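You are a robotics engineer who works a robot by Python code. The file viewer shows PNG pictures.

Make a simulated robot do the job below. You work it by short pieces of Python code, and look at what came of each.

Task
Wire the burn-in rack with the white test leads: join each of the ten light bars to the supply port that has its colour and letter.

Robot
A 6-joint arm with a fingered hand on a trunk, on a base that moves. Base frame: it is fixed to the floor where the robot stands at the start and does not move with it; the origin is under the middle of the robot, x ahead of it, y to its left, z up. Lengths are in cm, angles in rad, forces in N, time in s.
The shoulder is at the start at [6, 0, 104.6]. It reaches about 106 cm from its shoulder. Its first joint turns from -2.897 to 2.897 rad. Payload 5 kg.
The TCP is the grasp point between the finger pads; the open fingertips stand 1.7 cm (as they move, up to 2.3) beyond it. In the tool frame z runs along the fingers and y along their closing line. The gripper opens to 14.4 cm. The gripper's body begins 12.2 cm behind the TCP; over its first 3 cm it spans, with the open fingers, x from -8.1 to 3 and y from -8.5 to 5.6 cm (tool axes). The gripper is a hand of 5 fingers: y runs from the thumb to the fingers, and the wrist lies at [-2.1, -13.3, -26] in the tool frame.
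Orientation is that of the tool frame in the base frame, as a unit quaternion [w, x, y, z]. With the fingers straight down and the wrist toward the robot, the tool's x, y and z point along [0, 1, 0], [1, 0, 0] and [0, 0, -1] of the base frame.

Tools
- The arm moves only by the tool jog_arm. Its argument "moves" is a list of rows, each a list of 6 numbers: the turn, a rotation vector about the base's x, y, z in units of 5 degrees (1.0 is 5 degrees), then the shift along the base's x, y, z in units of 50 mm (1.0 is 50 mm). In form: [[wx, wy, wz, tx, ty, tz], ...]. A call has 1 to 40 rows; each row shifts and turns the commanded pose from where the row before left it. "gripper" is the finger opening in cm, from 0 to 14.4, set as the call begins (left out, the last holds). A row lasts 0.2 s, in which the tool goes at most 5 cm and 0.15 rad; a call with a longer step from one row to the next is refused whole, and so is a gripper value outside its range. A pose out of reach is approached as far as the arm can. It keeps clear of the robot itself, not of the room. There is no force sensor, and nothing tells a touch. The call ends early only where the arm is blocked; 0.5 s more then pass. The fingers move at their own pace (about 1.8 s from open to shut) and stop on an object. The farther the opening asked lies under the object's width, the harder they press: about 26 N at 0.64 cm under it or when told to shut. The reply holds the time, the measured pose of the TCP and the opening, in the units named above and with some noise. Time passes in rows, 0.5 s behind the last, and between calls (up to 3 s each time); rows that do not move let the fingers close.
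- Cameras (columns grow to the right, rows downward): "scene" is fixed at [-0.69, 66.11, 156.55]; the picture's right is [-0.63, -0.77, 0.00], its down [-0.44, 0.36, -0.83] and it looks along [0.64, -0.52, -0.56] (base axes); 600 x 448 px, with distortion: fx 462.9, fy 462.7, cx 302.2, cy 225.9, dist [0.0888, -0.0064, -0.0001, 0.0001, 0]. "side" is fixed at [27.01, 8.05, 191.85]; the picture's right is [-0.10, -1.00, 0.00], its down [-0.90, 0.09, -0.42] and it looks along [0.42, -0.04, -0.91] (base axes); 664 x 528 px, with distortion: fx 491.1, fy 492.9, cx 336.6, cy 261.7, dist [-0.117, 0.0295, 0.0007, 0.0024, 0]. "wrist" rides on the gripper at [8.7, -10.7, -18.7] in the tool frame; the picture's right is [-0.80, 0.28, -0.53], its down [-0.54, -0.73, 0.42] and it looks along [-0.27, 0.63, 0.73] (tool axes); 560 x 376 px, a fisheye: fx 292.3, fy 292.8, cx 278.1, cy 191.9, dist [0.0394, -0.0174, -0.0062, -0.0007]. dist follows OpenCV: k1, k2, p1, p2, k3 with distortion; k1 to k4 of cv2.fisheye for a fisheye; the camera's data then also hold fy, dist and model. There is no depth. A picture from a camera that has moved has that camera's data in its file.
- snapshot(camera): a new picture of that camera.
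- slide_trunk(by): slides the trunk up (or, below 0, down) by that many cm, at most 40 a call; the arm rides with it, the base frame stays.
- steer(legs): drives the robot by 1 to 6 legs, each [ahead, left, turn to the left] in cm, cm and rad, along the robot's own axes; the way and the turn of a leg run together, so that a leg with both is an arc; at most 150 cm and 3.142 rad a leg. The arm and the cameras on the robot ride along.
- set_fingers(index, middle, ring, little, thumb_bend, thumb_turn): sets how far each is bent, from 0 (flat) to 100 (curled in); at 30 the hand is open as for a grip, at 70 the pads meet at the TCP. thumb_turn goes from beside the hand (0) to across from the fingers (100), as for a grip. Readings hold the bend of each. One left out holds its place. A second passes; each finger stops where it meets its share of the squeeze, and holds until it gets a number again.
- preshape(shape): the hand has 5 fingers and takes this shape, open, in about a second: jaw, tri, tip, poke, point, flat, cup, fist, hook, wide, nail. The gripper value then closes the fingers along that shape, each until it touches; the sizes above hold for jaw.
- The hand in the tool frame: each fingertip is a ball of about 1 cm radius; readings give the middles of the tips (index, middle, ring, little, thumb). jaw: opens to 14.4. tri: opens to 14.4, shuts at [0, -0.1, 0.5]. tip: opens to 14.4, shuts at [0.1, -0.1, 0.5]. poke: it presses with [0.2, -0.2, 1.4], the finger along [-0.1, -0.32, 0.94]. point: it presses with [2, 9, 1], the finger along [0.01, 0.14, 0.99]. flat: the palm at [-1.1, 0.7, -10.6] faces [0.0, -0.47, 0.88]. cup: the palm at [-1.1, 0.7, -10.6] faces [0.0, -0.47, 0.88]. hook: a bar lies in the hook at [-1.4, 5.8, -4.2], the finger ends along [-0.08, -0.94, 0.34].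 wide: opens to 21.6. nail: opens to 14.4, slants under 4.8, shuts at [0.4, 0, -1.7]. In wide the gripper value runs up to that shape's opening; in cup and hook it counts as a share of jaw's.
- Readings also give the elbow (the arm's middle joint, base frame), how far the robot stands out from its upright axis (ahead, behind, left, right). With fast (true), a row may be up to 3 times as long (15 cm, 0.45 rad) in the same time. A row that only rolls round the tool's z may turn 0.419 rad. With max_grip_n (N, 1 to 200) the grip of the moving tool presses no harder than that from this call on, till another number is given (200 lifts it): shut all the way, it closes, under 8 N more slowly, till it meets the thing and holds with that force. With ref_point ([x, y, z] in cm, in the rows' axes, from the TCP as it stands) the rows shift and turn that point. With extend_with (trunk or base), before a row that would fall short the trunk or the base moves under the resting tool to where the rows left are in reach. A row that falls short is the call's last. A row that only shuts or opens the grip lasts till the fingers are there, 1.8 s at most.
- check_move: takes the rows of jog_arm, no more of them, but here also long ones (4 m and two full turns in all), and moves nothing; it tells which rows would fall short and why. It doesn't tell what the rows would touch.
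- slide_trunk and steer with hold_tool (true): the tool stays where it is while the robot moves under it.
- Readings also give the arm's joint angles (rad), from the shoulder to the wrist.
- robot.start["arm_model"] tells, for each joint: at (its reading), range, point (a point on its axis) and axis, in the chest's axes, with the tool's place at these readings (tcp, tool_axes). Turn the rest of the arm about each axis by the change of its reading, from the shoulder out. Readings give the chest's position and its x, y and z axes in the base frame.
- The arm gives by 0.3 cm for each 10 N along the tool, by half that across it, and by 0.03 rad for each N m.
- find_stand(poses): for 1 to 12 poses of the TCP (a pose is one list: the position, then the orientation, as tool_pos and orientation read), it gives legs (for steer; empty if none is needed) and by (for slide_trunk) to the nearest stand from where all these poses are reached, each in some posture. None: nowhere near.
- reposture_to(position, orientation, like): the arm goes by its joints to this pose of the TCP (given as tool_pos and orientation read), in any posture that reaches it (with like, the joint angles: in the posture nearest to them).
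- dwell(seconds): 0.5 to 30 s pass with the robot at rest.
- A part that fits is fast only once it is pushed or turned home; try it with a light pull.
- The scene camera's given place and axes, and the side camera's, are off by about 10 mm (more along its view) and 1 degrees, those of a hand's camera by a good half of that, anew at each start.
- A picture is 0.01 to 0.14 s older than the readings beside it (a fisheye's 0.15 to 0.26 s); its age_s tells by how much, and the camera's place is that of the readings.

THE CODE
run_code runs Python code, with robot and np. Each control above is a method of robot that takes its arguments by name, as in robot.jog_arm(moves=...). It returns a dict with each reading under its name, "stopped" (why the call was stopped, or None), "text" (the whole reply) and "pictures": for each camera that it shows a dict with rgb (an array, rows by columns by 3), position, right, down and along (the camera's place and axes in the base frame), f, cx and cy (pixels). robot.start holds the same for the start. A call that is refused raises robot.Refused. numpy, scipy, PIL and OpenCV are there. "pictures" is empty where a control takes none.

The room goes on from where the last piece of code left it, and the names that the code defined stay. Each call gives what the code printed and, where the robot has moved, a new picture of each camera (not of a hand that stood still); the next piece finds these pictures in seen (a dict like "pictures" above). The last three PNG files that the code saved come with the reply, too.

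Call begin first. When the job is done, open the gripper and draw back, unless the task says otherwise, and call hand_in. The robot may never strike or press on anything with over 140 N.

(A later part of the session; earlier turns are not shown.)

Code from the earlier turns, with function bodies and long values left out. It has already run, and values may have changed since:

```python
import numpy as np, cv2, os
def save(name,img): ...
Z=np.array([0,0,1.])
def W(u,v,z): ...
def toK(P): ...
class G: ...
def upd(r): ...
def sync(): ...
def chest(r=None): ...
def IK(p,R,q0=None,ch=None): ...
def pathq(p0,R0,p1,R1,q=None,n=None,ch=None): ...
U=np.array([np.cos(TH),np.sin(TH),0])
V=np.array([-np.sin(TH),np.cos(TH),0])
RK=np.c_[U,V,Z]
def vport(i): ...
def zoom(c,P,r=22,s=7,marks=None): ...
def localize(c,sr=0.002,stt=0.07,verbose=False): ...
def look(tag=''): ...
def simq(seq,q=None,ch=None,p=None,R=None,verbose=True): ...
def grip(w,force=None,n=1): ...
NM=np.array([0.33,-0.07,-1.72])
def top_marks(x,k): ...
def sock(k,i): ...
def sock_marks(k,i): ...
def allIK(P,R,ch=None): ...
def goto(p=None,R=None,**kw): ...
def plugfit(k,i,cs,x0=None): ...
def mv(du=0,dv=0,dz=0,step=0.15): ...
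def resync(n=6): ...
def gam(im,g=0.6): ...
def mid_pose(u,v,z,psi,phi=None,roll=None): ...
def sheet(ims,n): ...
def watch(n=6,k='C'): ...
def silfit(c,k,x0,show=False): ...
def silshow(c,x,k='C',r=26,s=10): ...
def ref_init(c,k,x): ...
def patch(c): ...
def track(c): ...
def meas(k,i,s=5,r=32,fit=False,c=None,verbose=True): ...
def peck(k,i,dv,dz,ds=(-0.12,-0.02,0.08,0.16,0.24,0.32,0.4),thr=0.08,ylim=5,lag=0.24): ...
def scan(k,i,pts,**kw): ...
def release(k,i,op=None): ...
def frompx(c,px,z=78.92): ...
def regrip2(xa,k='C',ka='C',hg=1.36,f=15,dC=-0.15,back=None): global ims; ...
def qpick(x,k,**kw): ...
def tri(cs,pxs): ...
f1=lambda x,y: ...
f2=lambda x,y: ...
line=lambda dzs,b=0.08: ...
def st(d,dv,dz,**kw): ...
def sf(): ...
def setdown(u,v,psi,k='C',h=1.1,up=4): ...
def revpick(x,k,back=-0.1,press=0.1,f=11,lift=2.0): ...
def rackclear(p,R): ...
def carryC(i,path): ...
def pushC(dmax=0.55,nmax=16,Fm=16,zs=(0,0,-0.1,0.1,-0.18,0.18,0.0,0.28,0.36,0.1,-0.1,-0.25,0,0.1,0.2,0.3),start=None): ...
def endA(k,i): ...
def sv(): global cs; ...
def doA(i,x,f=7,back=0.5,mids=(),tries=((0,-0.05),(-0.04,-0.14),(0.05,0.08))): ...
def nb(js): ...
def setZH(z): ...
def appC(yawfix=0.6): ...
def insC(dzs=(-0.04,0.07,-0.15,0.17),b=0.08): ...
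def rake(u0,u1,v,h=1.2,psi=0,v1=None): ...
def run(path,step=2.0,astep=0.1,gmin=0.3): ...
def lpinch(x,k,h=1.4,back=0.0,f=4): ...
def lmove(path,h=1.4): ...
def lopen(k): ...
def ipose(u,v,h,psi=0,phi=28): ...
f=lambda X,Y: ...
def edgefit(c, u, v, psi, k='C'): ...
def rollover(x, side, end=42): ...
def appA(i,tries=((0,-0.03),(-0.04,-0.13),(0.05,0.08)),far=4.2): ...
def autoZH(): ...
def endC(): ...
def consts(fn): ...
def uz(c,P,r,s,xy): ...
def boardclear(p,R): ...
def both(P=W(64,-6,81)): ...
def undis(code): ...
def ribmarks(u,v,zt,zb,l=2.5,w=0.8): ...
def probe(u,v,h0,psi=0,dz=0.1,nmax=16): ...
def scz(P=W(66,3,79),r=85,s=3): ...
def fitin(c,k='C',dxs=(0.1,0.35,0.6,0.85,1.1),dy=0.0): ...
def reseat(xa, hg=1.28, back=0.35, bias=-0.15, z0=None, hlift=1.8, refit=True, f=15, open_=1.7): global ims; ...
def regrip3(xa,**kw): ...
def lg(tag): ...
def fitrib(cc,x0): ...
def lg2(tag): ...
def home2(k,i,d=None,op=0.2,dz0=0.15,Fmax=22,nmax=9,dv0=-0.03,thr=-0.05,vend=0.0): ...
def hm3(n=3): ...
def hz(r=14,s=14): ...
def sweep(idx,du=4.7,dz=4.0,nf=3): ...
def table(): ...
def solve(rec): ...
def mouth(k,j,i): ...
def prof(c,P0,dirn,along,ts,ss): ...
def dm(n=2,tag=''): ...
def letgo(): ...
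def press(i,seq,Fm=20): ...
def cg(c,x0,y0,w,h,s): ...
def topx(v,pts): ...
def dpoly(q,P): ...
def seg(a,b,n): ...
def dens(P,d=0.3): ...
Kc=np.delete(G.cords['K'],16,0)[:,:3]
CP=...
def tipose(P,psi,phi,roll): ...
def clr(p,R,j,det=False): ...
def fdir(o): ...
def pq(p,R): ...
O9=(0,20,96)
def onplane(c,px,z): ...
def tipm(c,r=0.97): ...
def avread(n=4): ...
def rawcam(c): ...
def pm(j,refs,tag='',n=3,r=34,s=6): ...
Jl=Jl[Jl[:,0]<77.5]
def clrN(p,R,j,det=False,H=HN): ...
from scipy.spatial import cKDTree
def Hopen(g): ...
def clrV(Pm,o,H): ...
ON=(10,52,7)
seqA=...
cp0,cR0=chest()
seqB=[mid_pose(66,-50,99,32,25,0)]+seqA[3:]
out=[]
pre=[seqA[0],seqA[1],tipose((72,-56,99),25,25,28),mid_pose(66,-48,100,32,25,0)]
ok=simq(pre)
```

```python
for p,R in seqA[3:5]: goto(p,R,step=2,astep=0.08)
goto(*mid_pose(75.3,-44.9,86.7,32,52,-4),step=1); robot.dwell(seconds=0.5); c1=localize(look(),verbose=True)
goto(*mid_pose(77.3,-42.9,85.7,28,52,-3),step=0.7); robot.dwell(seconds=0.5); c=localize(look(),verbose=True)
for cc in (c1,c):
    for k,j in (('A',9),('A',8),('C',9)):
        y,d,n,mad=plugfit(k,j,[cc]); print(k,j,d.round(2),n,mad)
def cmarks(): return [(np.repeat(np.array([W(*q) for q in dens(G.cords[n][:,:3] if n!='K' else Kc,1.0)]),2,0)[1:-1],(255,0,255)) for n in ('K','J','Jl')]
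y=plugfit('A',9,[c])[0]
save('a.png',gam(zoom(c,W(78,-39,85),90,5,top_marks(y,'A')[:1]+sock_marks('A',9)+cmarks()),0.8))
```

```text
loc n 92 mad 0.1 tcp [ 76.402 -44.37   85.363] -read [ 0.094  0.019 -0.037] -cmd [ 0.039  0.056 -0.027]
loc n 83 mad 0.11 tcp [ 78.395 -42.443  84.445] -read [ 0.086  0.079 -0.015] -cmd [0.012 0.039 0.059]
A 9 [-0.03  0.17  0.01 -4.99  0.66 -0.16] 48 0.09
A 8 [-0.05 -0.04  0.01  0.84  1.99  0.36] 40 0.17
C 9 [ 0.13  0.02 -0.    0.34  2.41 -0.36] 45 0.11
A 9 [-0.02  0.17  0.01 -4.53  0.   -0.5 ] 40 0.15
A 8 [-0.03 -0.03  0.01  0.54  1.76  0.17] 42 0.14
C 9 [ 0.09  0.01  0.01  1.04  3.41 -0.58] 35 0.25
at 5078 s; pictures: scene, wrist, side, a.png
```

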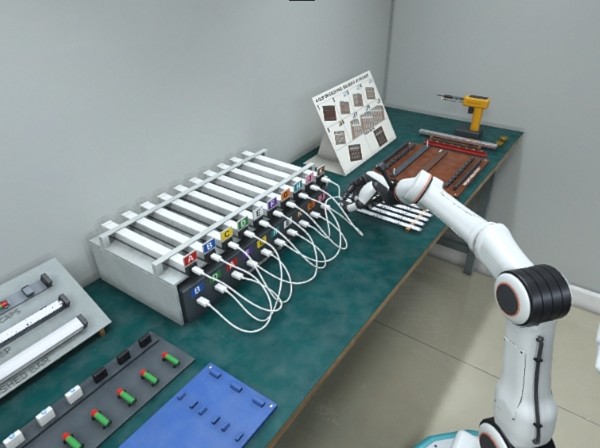

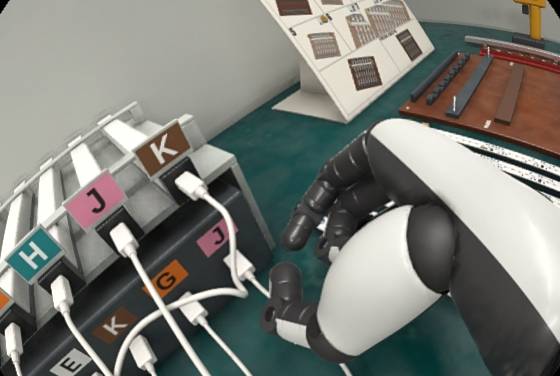

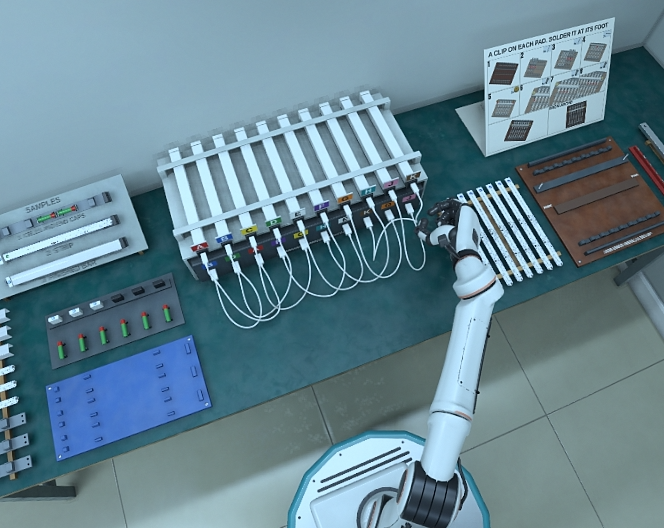

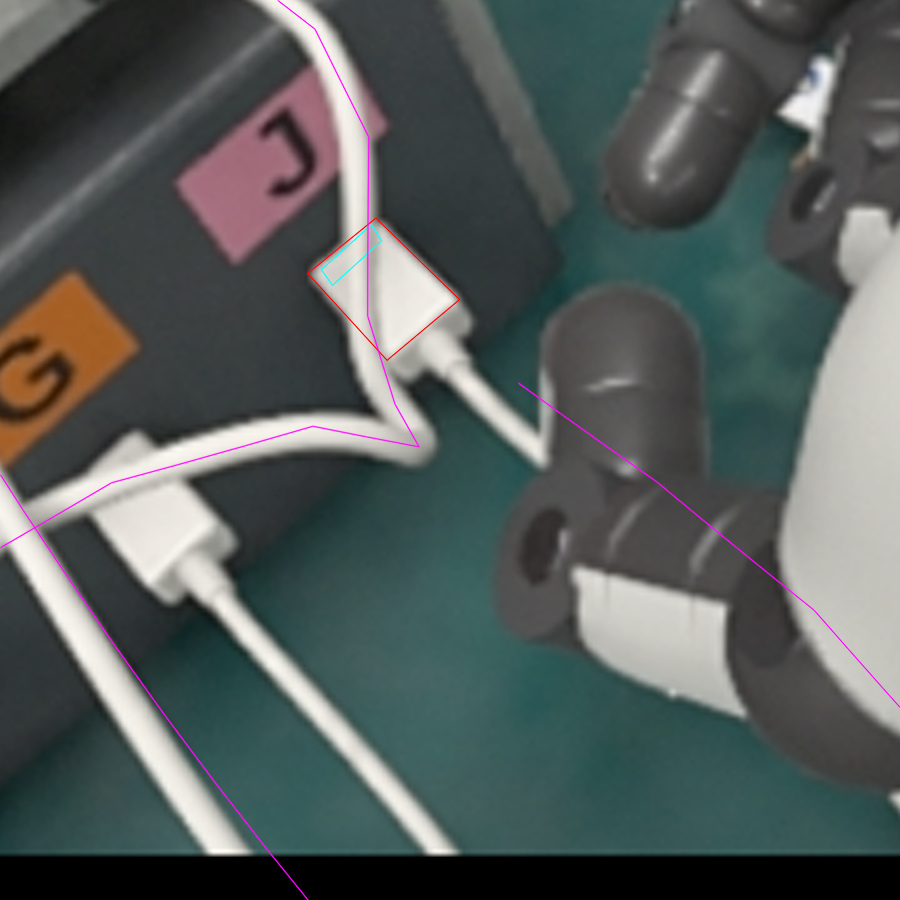

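```python
CP2=np.vstack([CP[~((np.abs(CP[:,1]-vport(9))<0.1)&(CP[:,2]<84))],Jl+[0,0.9,0]]); Jn=dens(np.array([[81.2,-40.42,83.1],[80.0,-40.3,82.9],[77.5,-40.1,82.1]])); TR_=cKDTree(np.vstack([CP2,Jn]))
wp=[((78.6,-41.5,84.9),(22,52,0)),((79.4,-40.6,84.3),(17,52,2)),((79.6,-40.3,83.7),(13,52,5)),((79.75,-40.3,83.2),ON)]
print([clrV(np.array([a]),o,Hopen(1.2)).round(2)[0] for a,o in wp])
def nm(tag='',r=60,s=6,n=2):
    cs=[localize(look()) for _ in range(n)]; c=cs[-1]; G.c=c
    f=[plugfit('A',9,[q]) for q in cs]; f8=[plugfit('A',8,[q]) for q in cs]; d=np.mean([a[1] for a in f],0); d8=np.mean([a[1] for a in f8],0)
    G.e=np.mean([toK(q['Tp']-q['cp']) for q in cs],0); m=toK(G.cp+G.cR@NM)-sock('A',9); G.d=d
    Rk=RK.T@G.cR; G.F=-(Rk@np.diag([66.7,66.7,33.3])@Rk.T)@(G.e-G.e0) if G.e0 is not None else np.zeros(3)
    print(tag,'gw',c['gw'],'cmd',m.round(2),'true',(m+G.e).round(2),'F',G.F.round(0),'plug',d[[0,1,3,4]].round(2),f[-1][2],'lo8',d8[[0,1,3]].round(2),f8[-1][2],'loc',c['n'])
    return gam(zoom(c,W(*sock('A',9))-2.6*U,r,s,top_marks(f[-1][0],'A')[:1]),0.8)
G.e0=None; ims=[]; G.skip=('A',9)
for a,o in wp[:3]:
    goto(*mid_pose(*a,*o),step=0.5,astep=0.04,check=False); robot.dwell(seconds=0.5); ims.append(nm(s=4))
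save('a.png',sheet(ims,3))
```

```text
[1.23, 0.27, -0.12, -0.1]
 gw 1.2 cmd [-5.4  -0.82  1.77] true [-5.4  -0.84  1.8 ] F [0. 0. 0.] plug [-0.04  0.23 -6.98  1.44] 37 lo8 [ 0.01  0.32 -4.87] 27 loc 82
 gw 1.2 cmd [-4.6   0.08  1.17] true [-4.63  0.07  1.18] F [0. 0. 0.] plug [-0.02  0.16 -4.56  0.32] 45 lo8 [-0.04 -0.01  0.36] 34 loc 69
 gw 1.2 cmd [-4.4   0.38  0.57] true [-4.45  0.27  0.61] F [0. 0. 0.] plug [-0.03  0.16 -4.14  0.35] 47 lo8 [-0.   -0.02  0.08] 35 loc 74
at 5083 s; pictures: scene, wrist, side, a.png
```

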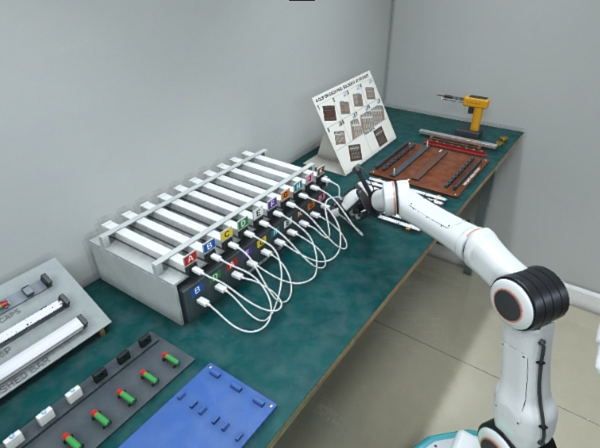

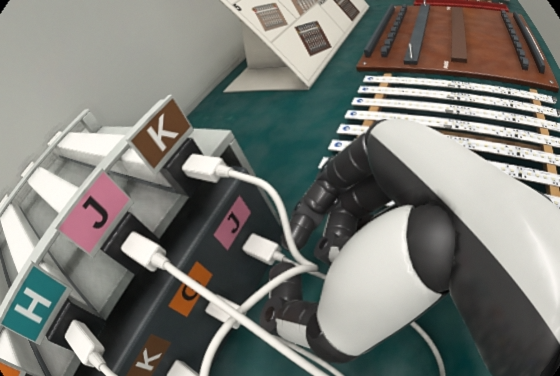

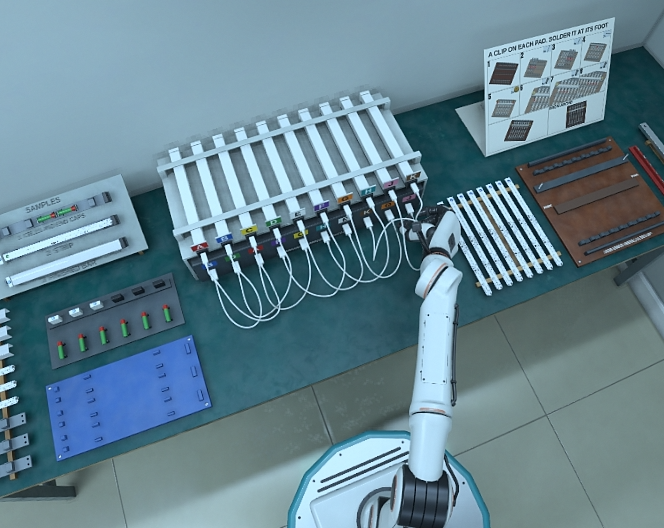

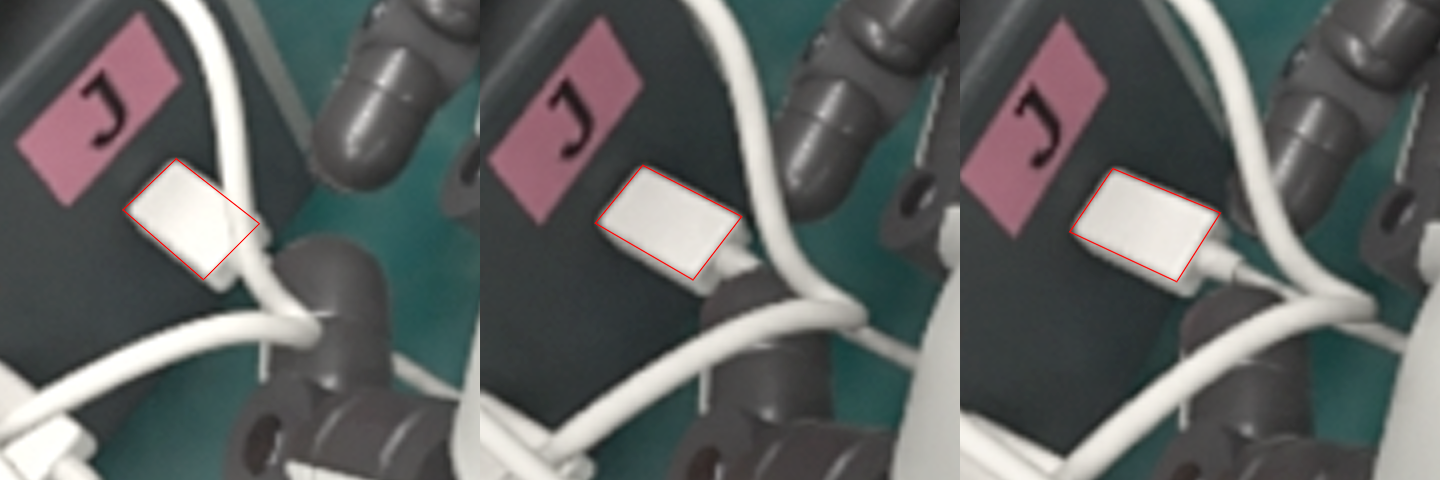

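```python
goto(*mid_pose(79.95,-40.33,83.28,*ON),step=0.3,astep=0.03,check=False); robot.dwell(seconds=0.5); ims=[nm('open',s=4)]; G.e0=G.e.copy()
grip(0.6,20,2); ims.append(nm('0.6',s=4))
grip(0.25,32,2); ims.append(nm('0.25',s=4))
save('a.png',sheet(ims,3))
```

```text
open gw 1.24 cmd [-4.05  0.35  0.15] true [-4.29  0.31  0.19] F [0. 0. 0.] plug [-0.11  0.12 -2.22  3.07] 48 lo8 [-0.01 -0.01  0.42] 37 loc 77
0.6 gw 0.33 cmd [-4.05  0.35  0.15] true [-4.24  0.29  0.19] F [-3.  2. -1.] plug [-0.07  0.21 -5.47  1.18] 46 lo8 [-0.02 -0.01  0.42] 37 loc 84
0.25 gw 0.12 cmd [-4.05  0.35  0.15] true [-4.23  0.26  0.21] F [-4.  3. -2.] plug [-0.06  0.15 -3.31  2.08] 47 lo8 [-0.02 -0.01  0.34] 36 loc 75
at 5088 s; pictures: scene, wrist, side, a.png
```

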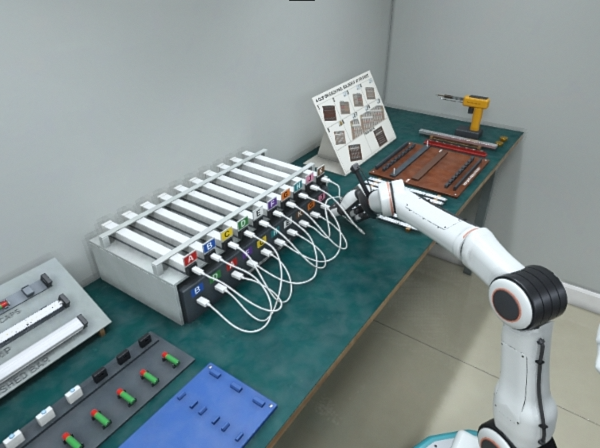

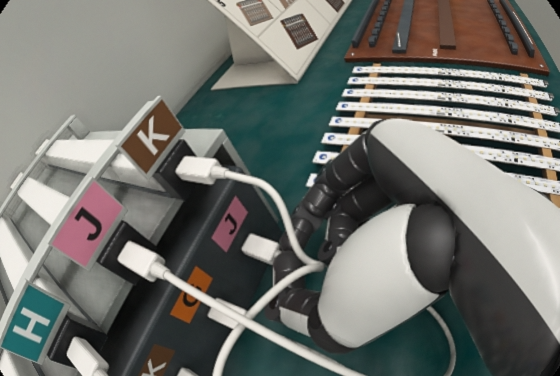

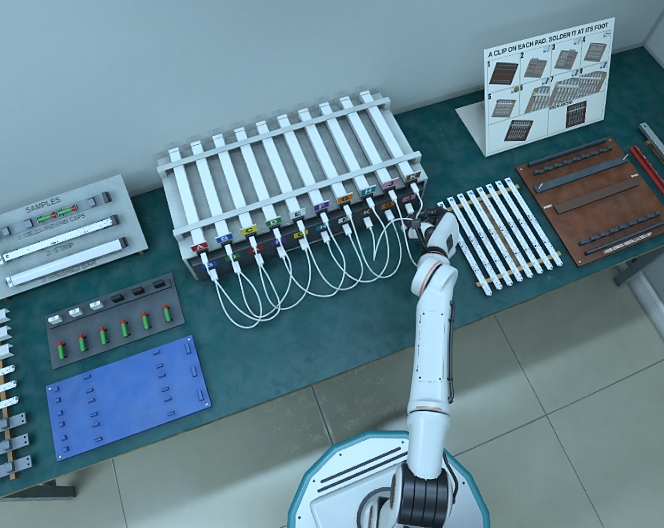

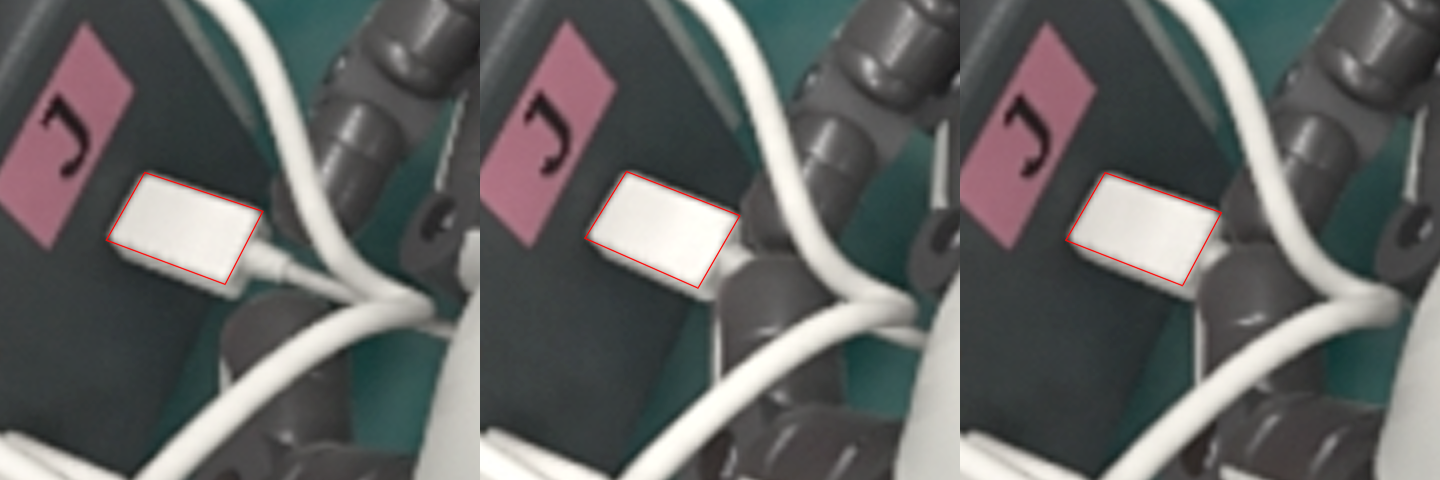

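```python
G.e0=G.e.copy(); print(toK(G.p-G.cp).round(2)); ims=[]
for a in [(0.22,-0.1,0),(0.2,-0.1,0),(0.2,-0.06,0),(0.15,0,0),(0.12,0,0),(0.1,0,0)]:
    if G.F[0]>19: break
    mv(*a,0.25); robot.dwell(seconds=0.5); ims.append(nm(str(a),s=4))
save('a.png',sheet(ims,3))
```

```text
[-0.26 -0.03 -0.06]
(0.22, -0.1, 0) gw 0.03 cmd [-3.83  0.25  0.15] true [-4.26  0.14  0.27] F [11.  0.  1.] plug [-0.02  0.12 -1.76  1.65] 44 lo8 [-0.02 -0.02  0.3 ] 38 loc 81
(0.2, -0.1, 0) gw 0.0 cmd [-3.63  0.15  0.15] true [-4.17  0.11  0.32] F [15. -6. -1.] plug [-0.05  0.14 -2.33  2.43] 46 lo8 [-0.01 -0.01  0.36] 39 loc 83
(0.2, -0.06, 0) gw 0.0 cmd [-3.43  0.09  0.15] true [-4.1  -0.01  0.38] F [20. -3. -2.] plug [-0.01  0.07  0.19  3.08] 46 lo8 [-0.01 -0.02  0.32] 40 loc 73
at 5091 s; pictures: scene, wrist, side, a.png
```

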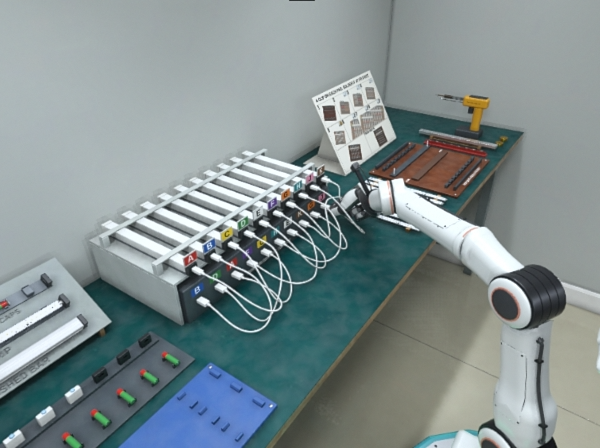

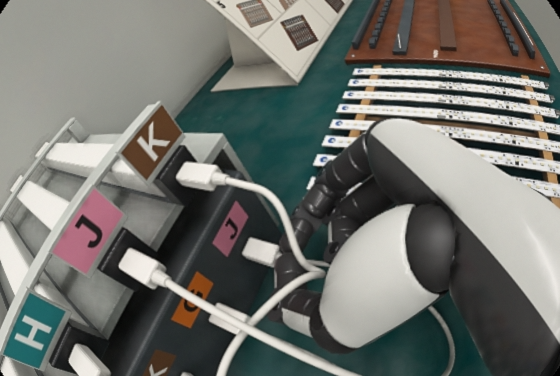

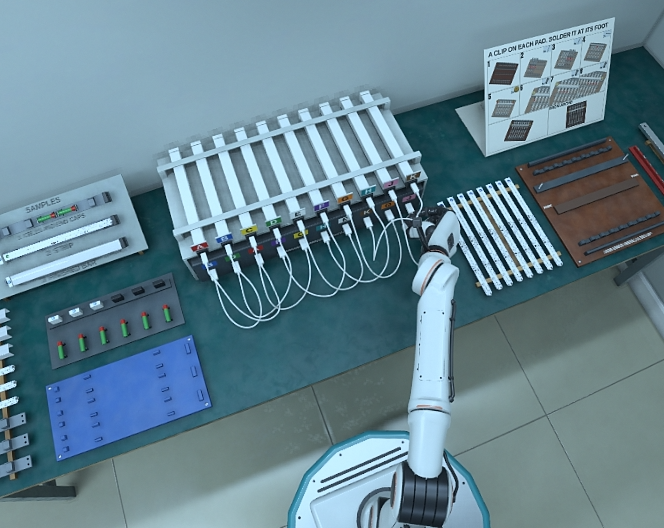

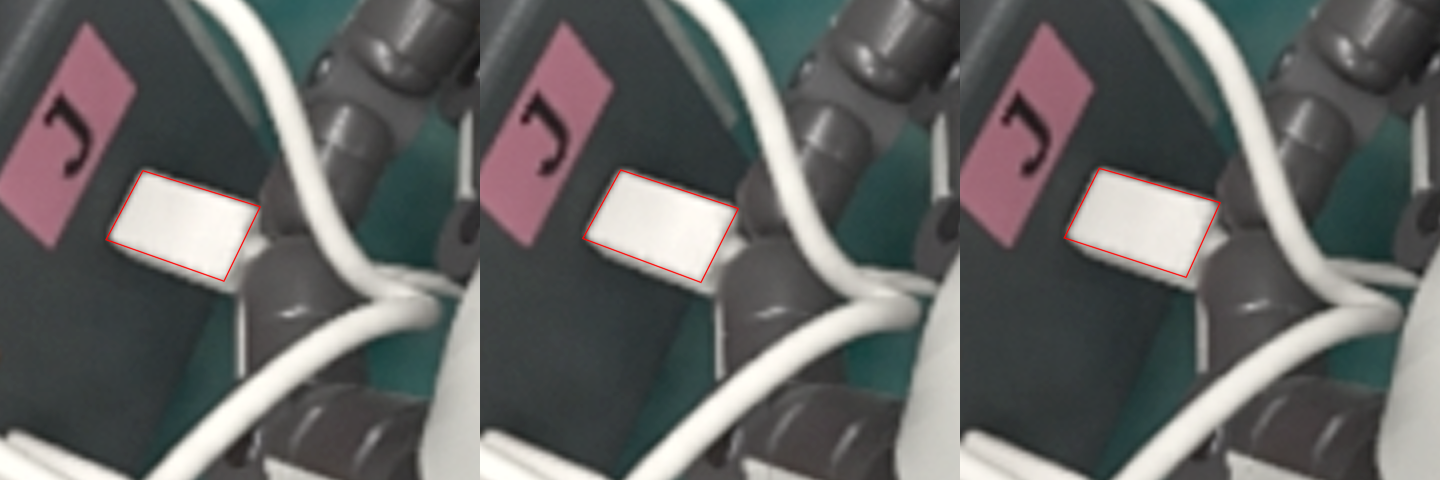

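```python
ims=[]
for a in [(0.08,-0.04,0),(0.03,0,0.1),(0,0,-0.18),(0.03,0,-0.08),(0,0,0.14)]:
    if G.F[0]>24: a=(0,)+a[1:]
    mv(*a,0.25); robot.dwell(seconds=0.5); ims.append(nm(str(a),s=4,n=3))
save('a.png',sheet(ims,3))
```

```text
(0.08, -0.04, 0) gw 0.03 cmd [-3.35  0.05  0.15] true [-4.07 -0.07  0.39] F [22. -2. -1.] plug [-0.    0.05  0.89  2.52] 47 lo8 [-0.02 -0.02  0.45] 40 loc 54
(0.03, 0, 0.1) gw 0.03 cmd [-3.32  0.05  0.25] true [-4.06 -0.07  0.39] F [25. -1.  4.] plug [-0.    0.05  1.03  2.59] 48 lo8 [-0.02 -0.02  0.44] 40 loc 55
(0, 0, -0.18) gw 0.03 cmd [-3.32  0.05  0.07] true [-4.07 -0.07  0.39] F [22. -2. -5.] plug [-0.    0.05  1.05  2.55] 47 lo8 [-0.02 -0.01  0.41] 40 loc 78
(0.03, 0, -0.08) gw 0.03 cmd [-3.29  0.05 -0.01] true [-4.07 -0.06  0.3 ] F [24. -3. -4.] plug [-0.03  0.07  0.49  3.26] 48 lo8 [-0.   -0.01  0.25] 40 loc 81
(0, 0, 0.14) gw 0.04 cmd [-3.29  0.05  0.13] true [-4.06 -0.09  0.34] F [25. -1.  1.] plug [-0.02  0.05  1.13  3.12] 48 lo8 [-0.   -0.02  0.27] 39 loc 80
at 5096 s; pictures: scene, wrist, side, a.png
```

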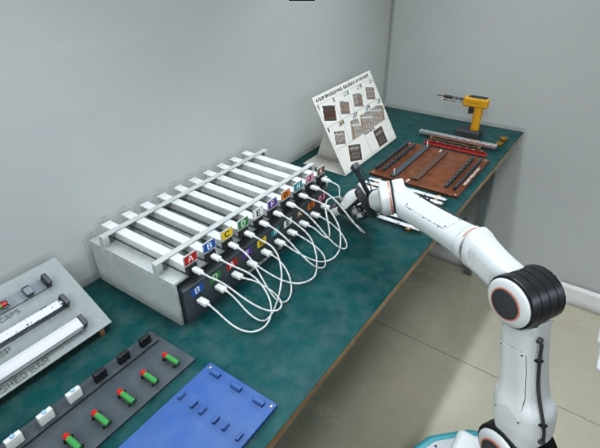

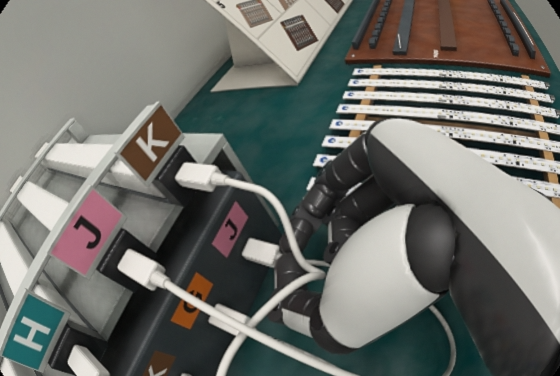

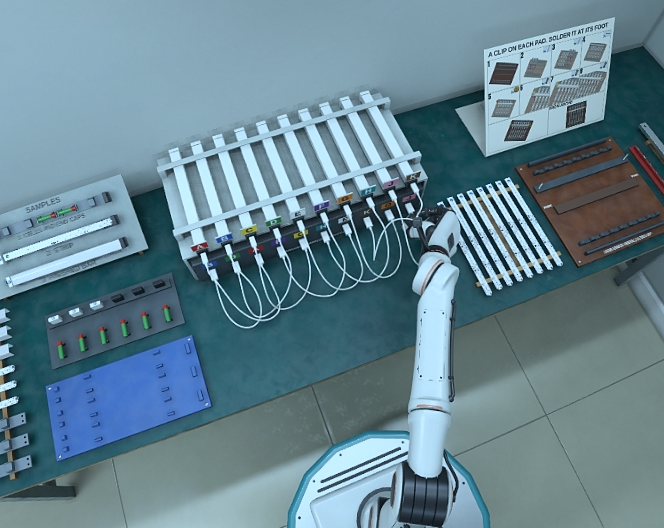

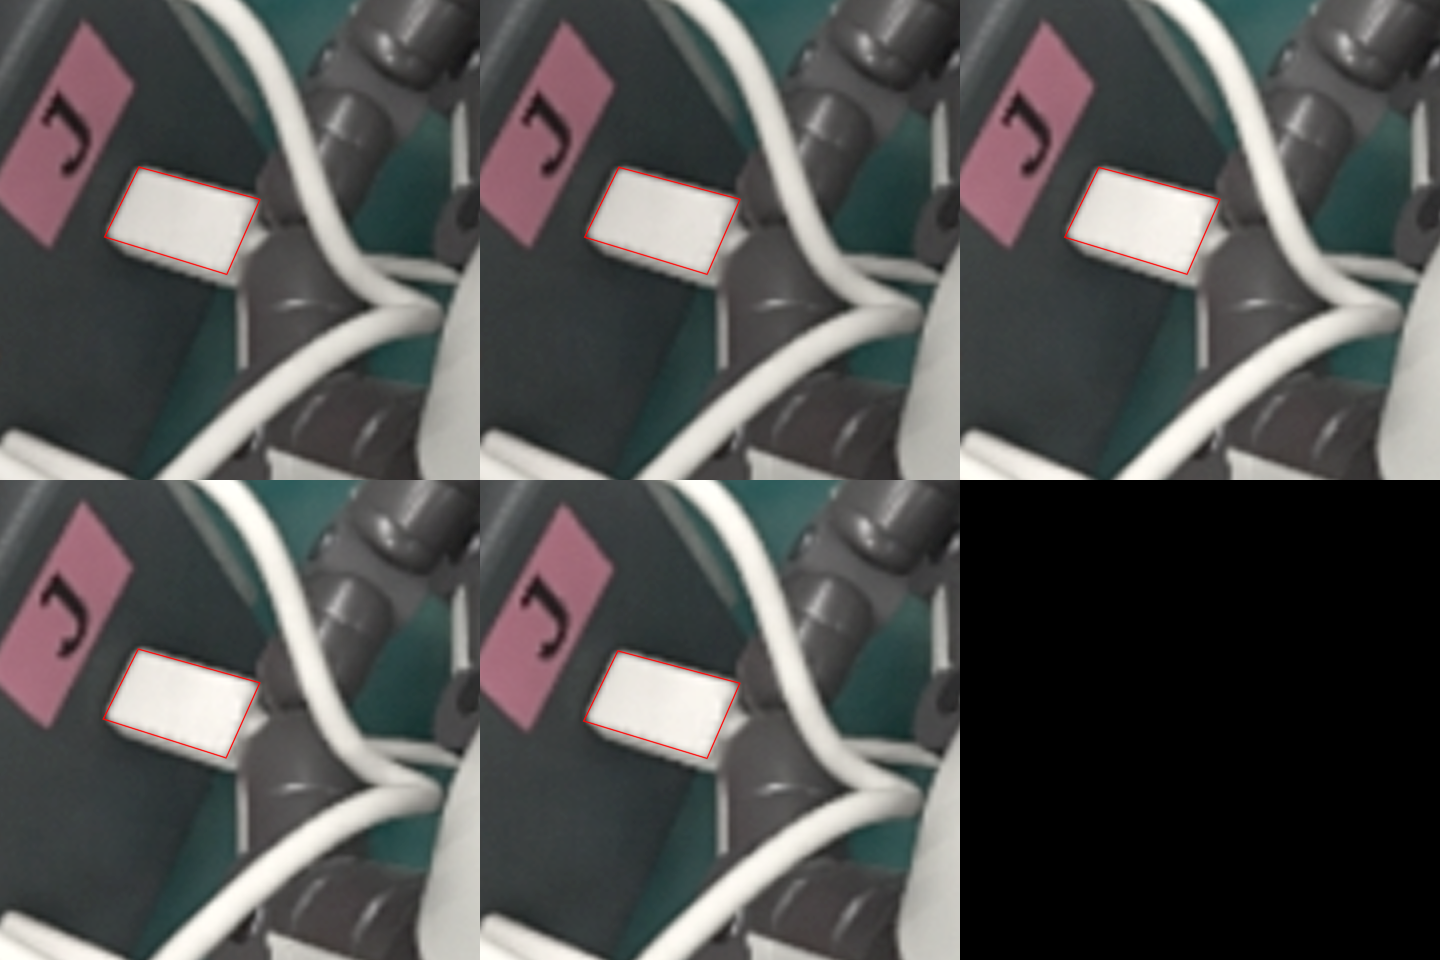

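```python
ims=[]
for a in [(0,0,0.15),(0,0,0.12),(0.0,0.04,0.1),(0.02,0,-0.15)]:
    if G.F[0]>27: a=(-0.03,)+a[1:]
    mv(*a,0.25); robot.dwell(seconds=0.5); ims.append(nm(str(a),s=4,n=3))
print(plugfit('A',8,[G.c])[1].round(2))
save('a.png',sheet(ims,4))
```

```text
(0, 0, 0.15) gw 0.08 cmd [-3.29  0.05  0.28] true [-4.02 -0.1   0.51] F [23.  0. -0.] plug [0.04 0.02 0.95 0.54] 47 lo8 [-0.03 -0.02  0.43] 40 loc 68
(0, 0, 0.12) gw 0.05 cmd [-3.29  0.05  0.4 ] true [-4.03 -0.09  0.55] F [25. -0.  4.] plug [0.05 0.02 1.03 0.62] 47 lo8 [-0.03 -0.02  0.33] 40 loc 41
(0.0, 0.04, 0.1) gw 0.05 cmd [-3.29  0.09  0.5 ] true [-4.01 -0.08  0.65] F [24.  2.  4.] plug [ 0.08  0.01  1.04 -0.15] 45 lo8 [-0.03 -0.02  0.49] 40 loc 76
(0.02, 0, -0.15) gw 0.05 cmd [-3.27  0.09  0.35] true [-4.01 -0.08  0.63] F [23.  1. -3.] plug [0.07 0.02 0.96 0.14] 45 lo8 [-0.03 -0.02  0.46] 40 loc 78
[-0.03 -0.02 -0.01  0.46  0.8  -0.02]
at 5099 s; pictures: scene, wrist, side, a.png
```

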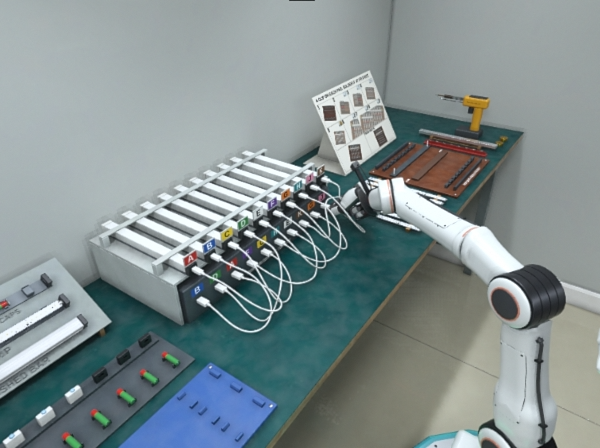

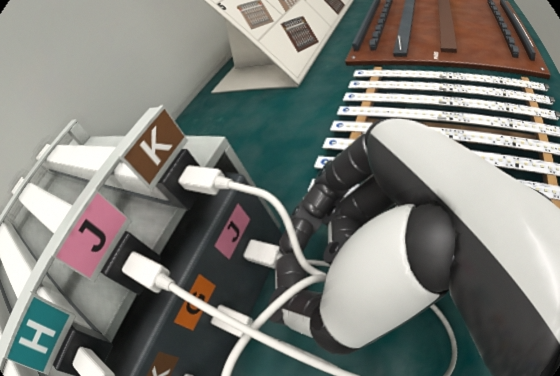

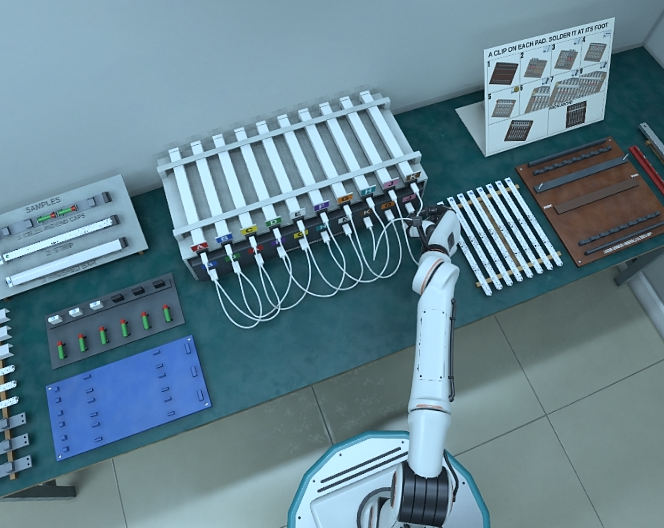

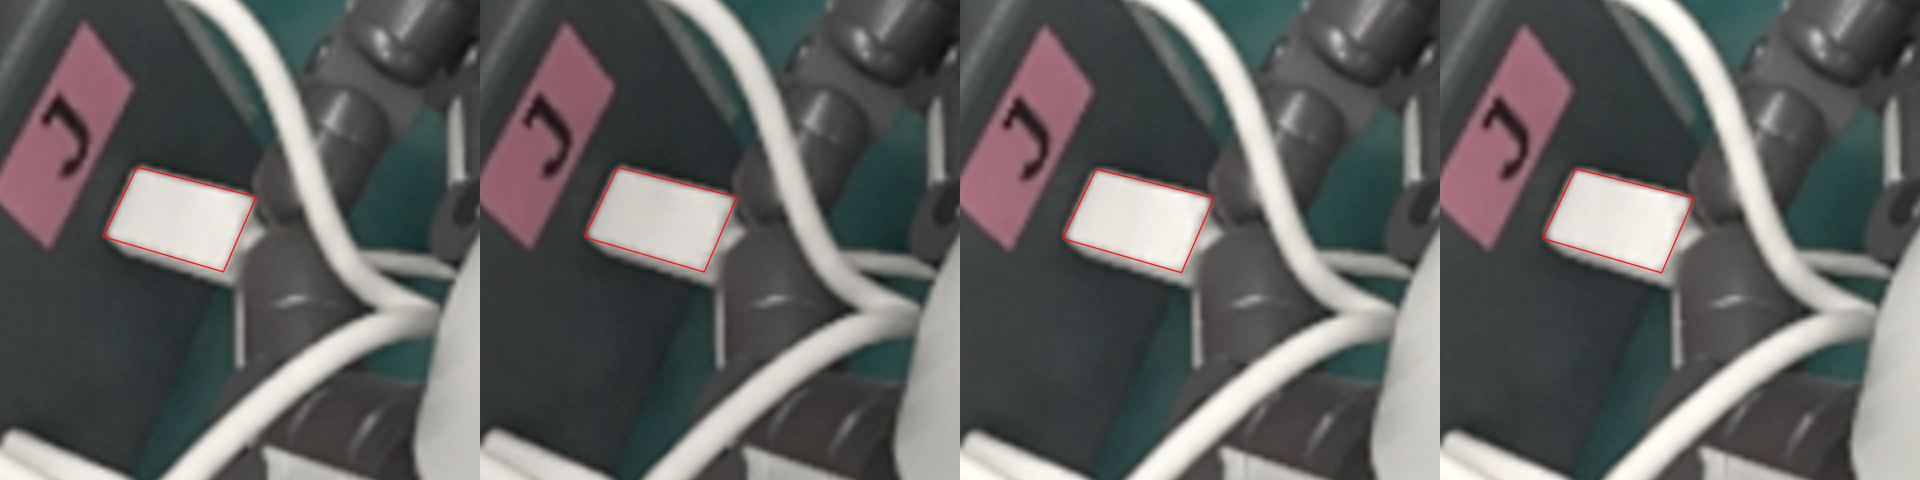

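```python
g=G.e-G.e0; print(g.round(2)); ims=[]
mv(g[0]*0.75,g[1]*0.5,g[2]*0.4,0.15); ims.append(nm('unload',s=3))
grip(0.7,20,1); mv(-0.3,0,0,0.2); grip(1.3,20,2); ims.append(nm('open',s=3))
goto(*mid_pose(79.3,-40.75,84.2,15,52,3),step=0.4,astep=0.04,check=False); robot.dwell(seconds=0.5); ims.append(nm('up',s=3))
goto(*mid_pose(78.6,-41.7,85.0,22,52,0),step=0.5,astep=0.04,check=False)
goto(*mid_pose(77.3,-42.9,85.7,28,52,-3),step=0.5,astep=0.04,check=False); G.e0=None; robot.dwell(seconds=0.5); ims.append(nm('out',s=3))
goto(*mid_pose(75.3,-44.9,86.7,32,52,-4),step=0.7,check=False); robot.dwell(seconds=0.5); ims.append(nm('out2',s=3)); G.skip=None
print([plugfit(k,j,[G.c])[1].round(2) for k,j in (('C',9),('C',8),('A',7))])
save('a.png',sheet(ims,4))
```

```text
[-0.56 -0.08  0.22]
unload gw 0.04 cmd [-3.69  0.06  0.44] true [-4.02 -0.05  0.6 ] F [ 5. -0. -3.] plug [0.06 0.03 0.82 0.72] 45 lo8 [-0.02 -0.02  0.5 ] 40 loc 68
open gw 1.46 cmd [-3.99  0.06  0.44] true [-4.28  0.13  0.5 ] F [  6. -12.   1.] plug [-0.   -0.06  3.41  1.33] 48 lo8 [-0.03 -0.02  0.31] 39 loc 74
up gw 1.49 cmd [-4.7  -0.07  1.07] true [-4.71 -0.01  1.05] F [-6. -9.  1.] plug [-0.   -0.03  2.14  0.9 ] 48 lo8 [-0.04 -0.01  0.32] 36 loc 80
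out gw 1.48 cmd [-6.7  -2.22  2.57] true [-6.73 -2.23  2.58] F [0. 0. 0.] plug [-0.   -0.    1.83  1.61] 36 lo8 [-0.05 -0.02  0.81] 41 loc 84
out2 gw 1.48 cmd [-8.7  -4.22  3.57] true [-8.73 -4.23  3.56] F [0. 0. 0.] plug [-0.02 -0.    1.16  1.62] 48 lo8 [-0.03 -0.03  0.97] 41 loc 94
[array([ 0.1 ,  0.02,  0.01,  0.18,  2.5 , -0.58]), array([ 0.14,  0.03, -0.01, -1.67,  2.84, -0.54]), array([-0.05,  0.08, -0.01, -3.14,  2.17, -1.14])]
at 5109 s; pictures: scene, wrist, side, a.png
```

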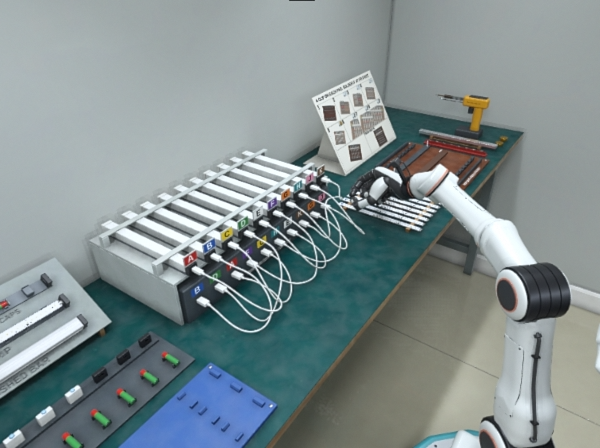

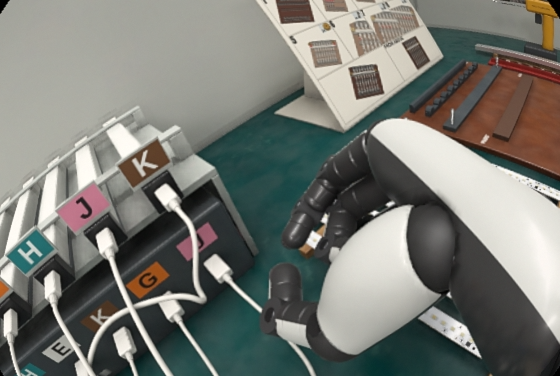

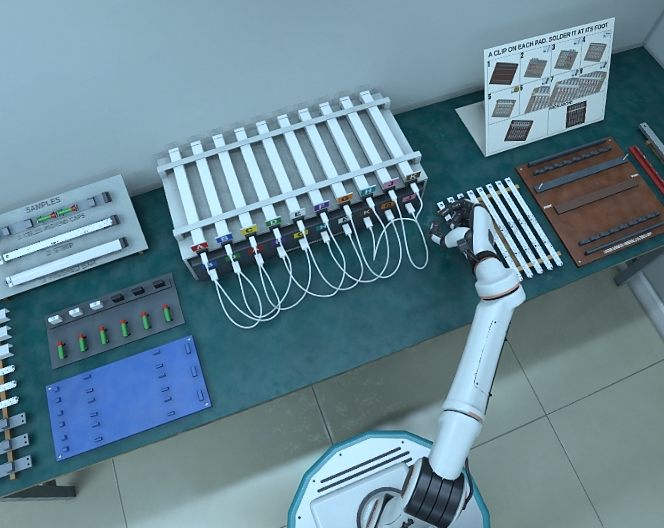

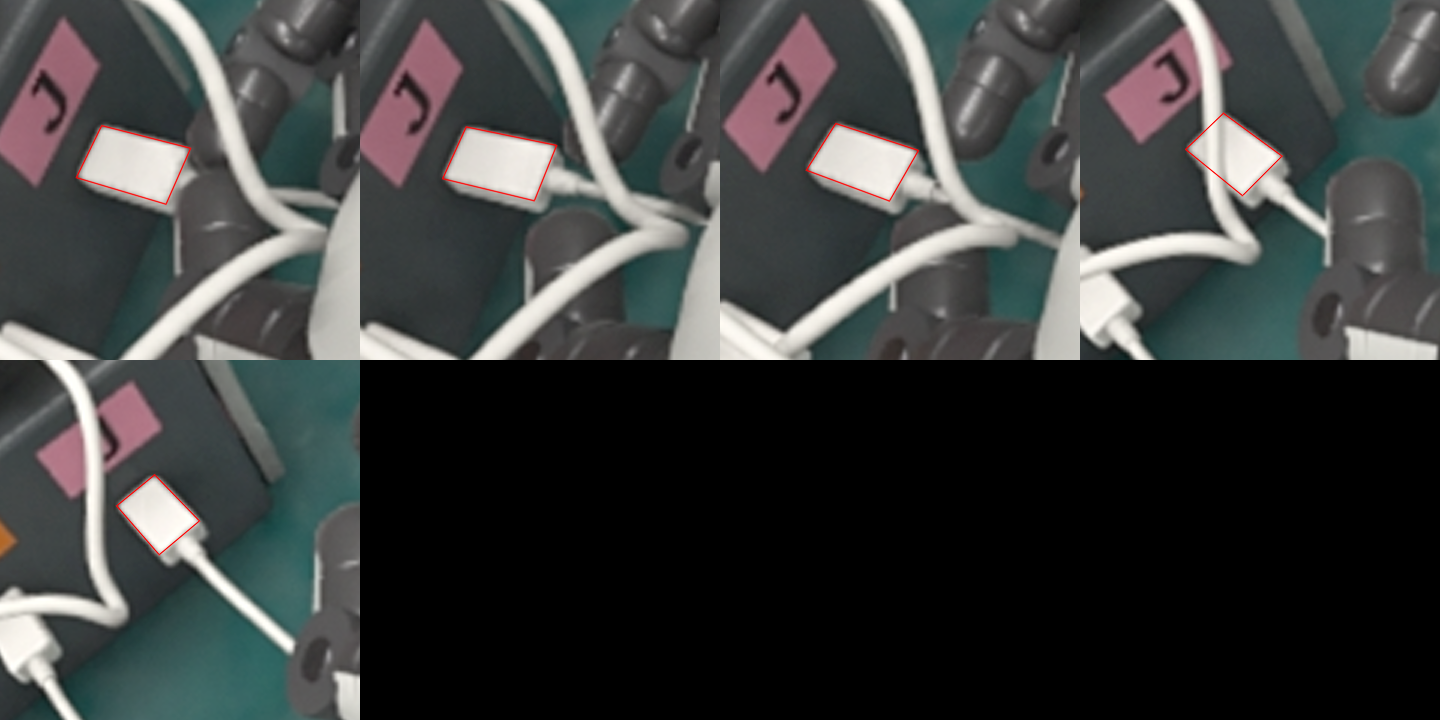

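```python
for p,R in [seqA[4],seqA[3],mid_pose(66,-46,101,32,25,0)]: goto(p,R,step=2,astep=0.08)
r=upd(robot.slide_trunk(by=23,hold_tool=True)); print(r['stopped'],r['trunk travel left (down, up)']); sync(); resync()
sq=[mid_pose(72,-42,102,0,28,0)]+[mid_pose(79.3,vport(i),96.3,0,28,0) for i in (9,6,3,0)]
ok=simq(sq); print(ok)
if ok:
    goto(*sq[0],step=2.5,astep=0.1,grip=1.1,force=20); localize(look(),verbose=True)
    G.rec=sweep(range(9,-1,-1)); table(); x=solve(G.rec)
```

```text
None [-26.8, 32.2]
resync [-0.   -0.    0.01] [-0.  0.  0.] sd [0. 0. 0.]
[ 72.516 -42.07  100.326] [ 0.438  0.076  0.     1.552 -0.816  1.045  1.244] E 0.00 marg 0.94 q6min 0.85 wrist [ 58.456 -28.77  122.297]
[ 79.816 -40.754  94.626] [ 0.36   0.261  0.     1.46  -0.891  1.001  1.409] E 0.00 marg 1.03 q6min 1.00 wrist [ 65.756 -27.454 116.597]
[ 79.816 -23.353  94.626] [ 0.033  0.171  0.     1.576 -1.1    1.23   1.661] E 0.00 marg 0.99 q6min 1.03 wrist [ 65.756 -10.053 116.597]
[79.816 -5.952 94.626] [-0.298  0.248  0.     1.478 -1.249  1.536  1.786] E 0.00 marg 0.99 q6min 1.28 wrist [ 65.756   7.348 116.597]
[79.816 11.449 94.626] [-0.571  0.491  0.     1.138 -1.391  1.885  1.756] E 0.00 marg 0.98 q6min 1.59 wrist [ 65.756  24.749 116.597]
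True
loc n 36 mad 0.27 tcp [ 72.676 -42.07  100.336] -read [ 0.057 -0.106 -0.034] -cmd [ 0.16 -0.    0.01]
C 0 +0: -0.00/-3(44) -0.00/-3(44) -0.01/-3(45) | -1: -0.04/0(47) -0.05/0(46) -0.06/0(47)
C 1 +1: 0.00/0(48) 0.01/0(48) 0.01/0(48) | +0: -0.01/2(45) -0.01/1(46) -0.02/2(46) | -1: -0.05/2(47) -0.05/1(47) -0.05/1(47)
C 2 +1: -0.01/-0(48) -0.01/-0(47) -0.02/-0(48) | +0: -0.05/0(47) -0.05/0(47) -0.05/0(47) | -1: -0.06/0(47) -0.07/0(46) -0.07/0(46)
C 3 +1: -0.04/1(47) -0.04/1(47) -0.04/1(47) | +0: -0.04/1(48) -0.05/1(47) -0.04/1(46) | -1: -0.05/1(47) -0.05/1(46) -0.05/1(47)
C 4 +1: -0.04/1(48) -0.04/1(48) -0.03/1(48) | +0: -0.02/-0(48) -0.03/-0(47) -0.02/-0(48) | -1: -0.04/1(48) -0.03/1(44) -0.04/1(48)
C 5 +1: -0.02/0(47) -0.02/0(47) -0.01/-0(47) | +0: -0.02/-1(47) -0.02/-1(47) -0.02/-1(47) | -1: -0.05/1(47) -0.05/1(46) -0.05/1(47)
C 6 +1: -0.04/0(47) -0.03/1(47) -0.04/1(47) | +0: -0.03/0(46) -0.03/0(47) -0.04/0(47) | -1: -0.06/1(45) -0.06/1(47) -0.07/1(46)
C 7 +1: -0.01/1(48) -0.01/1(48) -0.01/1(48) | +0: -0.03/-0(48) -0.03/-0(48) -0.04/-0(48) | -1: -0.06/1(48) -0.06/1(48) -0.06/1(47)
C 8 +1: -0.04/-0(48) -0.04/0(48) -0.04/0(48) | +0: -0.04/-1(46) -0.04/-1(46) -0.04/-1(46) | -1: -0.06/1(47) -0.06/1(46) -0.06/1(46)
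C 9 +1: -0.04/1(47) -0.04/0(47) -0.04/1(47) | +0: -0.03/1(48) -0.04/1(48) -0.04/1(48)
A 0 +0: -0.02/1(35) -0.02/1(36) -0.02/1(36) | -1: -0.04/0(44) -0.04/1(47) -0.05/1(47)
A 1 +1: -0.02/-0(47) -0.02/-0(47) -0.02/0(47) | +0: -0.03/0(36) -0.04/0(37) -0.05/0(37) | -1: -0.07/0(48) -0.07/0(48) -0.07/0(48)
A 2 +1: -0.04/2(40) -0.04/2(39) -0.05/2(40) | +0: -0.07/2(34) -0.07/2(34) -0.07/2(35) | -1: -0.08/2(39) -0.09/2(40) -0.08/2(41)
A 3 +1: -0.08/-1(43) -0.08/-1(42) -0.08/-1(43) | +0: -0.07/-0(37) -0.07/0(37) -0.07/0(37) | -1: -0.05/0(45) -0.05/0(45) -0.05/0(45)
A 4 +1: -0.05/1(41) -0.06/1(40) -0.05/1(43) | +0: -0.04/1(35) -0.04/1(37) -0.03/1(35) | -1: -0.06/0(39) -0.05/0(39) -0.05/0(39)
A 5 +1: -0.04/-0(42) -0.04/-0(42) -0.04/0(42) | +0: -0.05/0(37) -0.05/-0(36) -0.05/-0(38) | -1: -0.06/-0(46) -0.06/-0(46) -0.06/-0(46)
A 6 +1: -0.05/0(42) -0.04/0(42) -0.05/0(40) | +0: -0.04/0(34) -0.05/0(35) -0.04/0(34) | -1: -0.06/0(42) -0.05/0(41) -0.06/0(42)
A 7 +1: -0.06/-2(39) -0.06/-2(39) -0.06/-2(39) | +0: -0.09/-2(35) -0.09/-2(36) -0.09/-2(36) | -1: -0.10/-2(46) -0.10/-2(46) -0.10/-2(46)
A 8 +1: -0.06/1(41) -0.06/1(40) -0.07/1(41) | +0: -0.09/1(33) -0.09/1(32) -0.09/1(31) | -1: -0.07/1(43) -0.07/1(43) -0.07/1(43)
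A 9 +1: -0.07/2(44) -0.07/2(44) -0.07/2(44) | +0: -0.05/2(39) -0.05/2(39) -0.06/2(38)
upper [-0.04  -0.027 -0.039 -0.04  -0.036 -0.039 -0.047 -0.033 -0.041 -0.037]
lower [-0.046 -0.052 -0.061 -0.062 -0.051 -0.06  -0.052 -0.079 -0.066 -0.057]
view [ 0.027  0.009 -0.012 -0.01   0.013  0.007  0.008 -0.005 -0.015 -0.001] [-0.015  0.005  0.01  -0.006  0.001  0.006] rms 0.005
at 5139 s; pictures: scene, wrist, side
```

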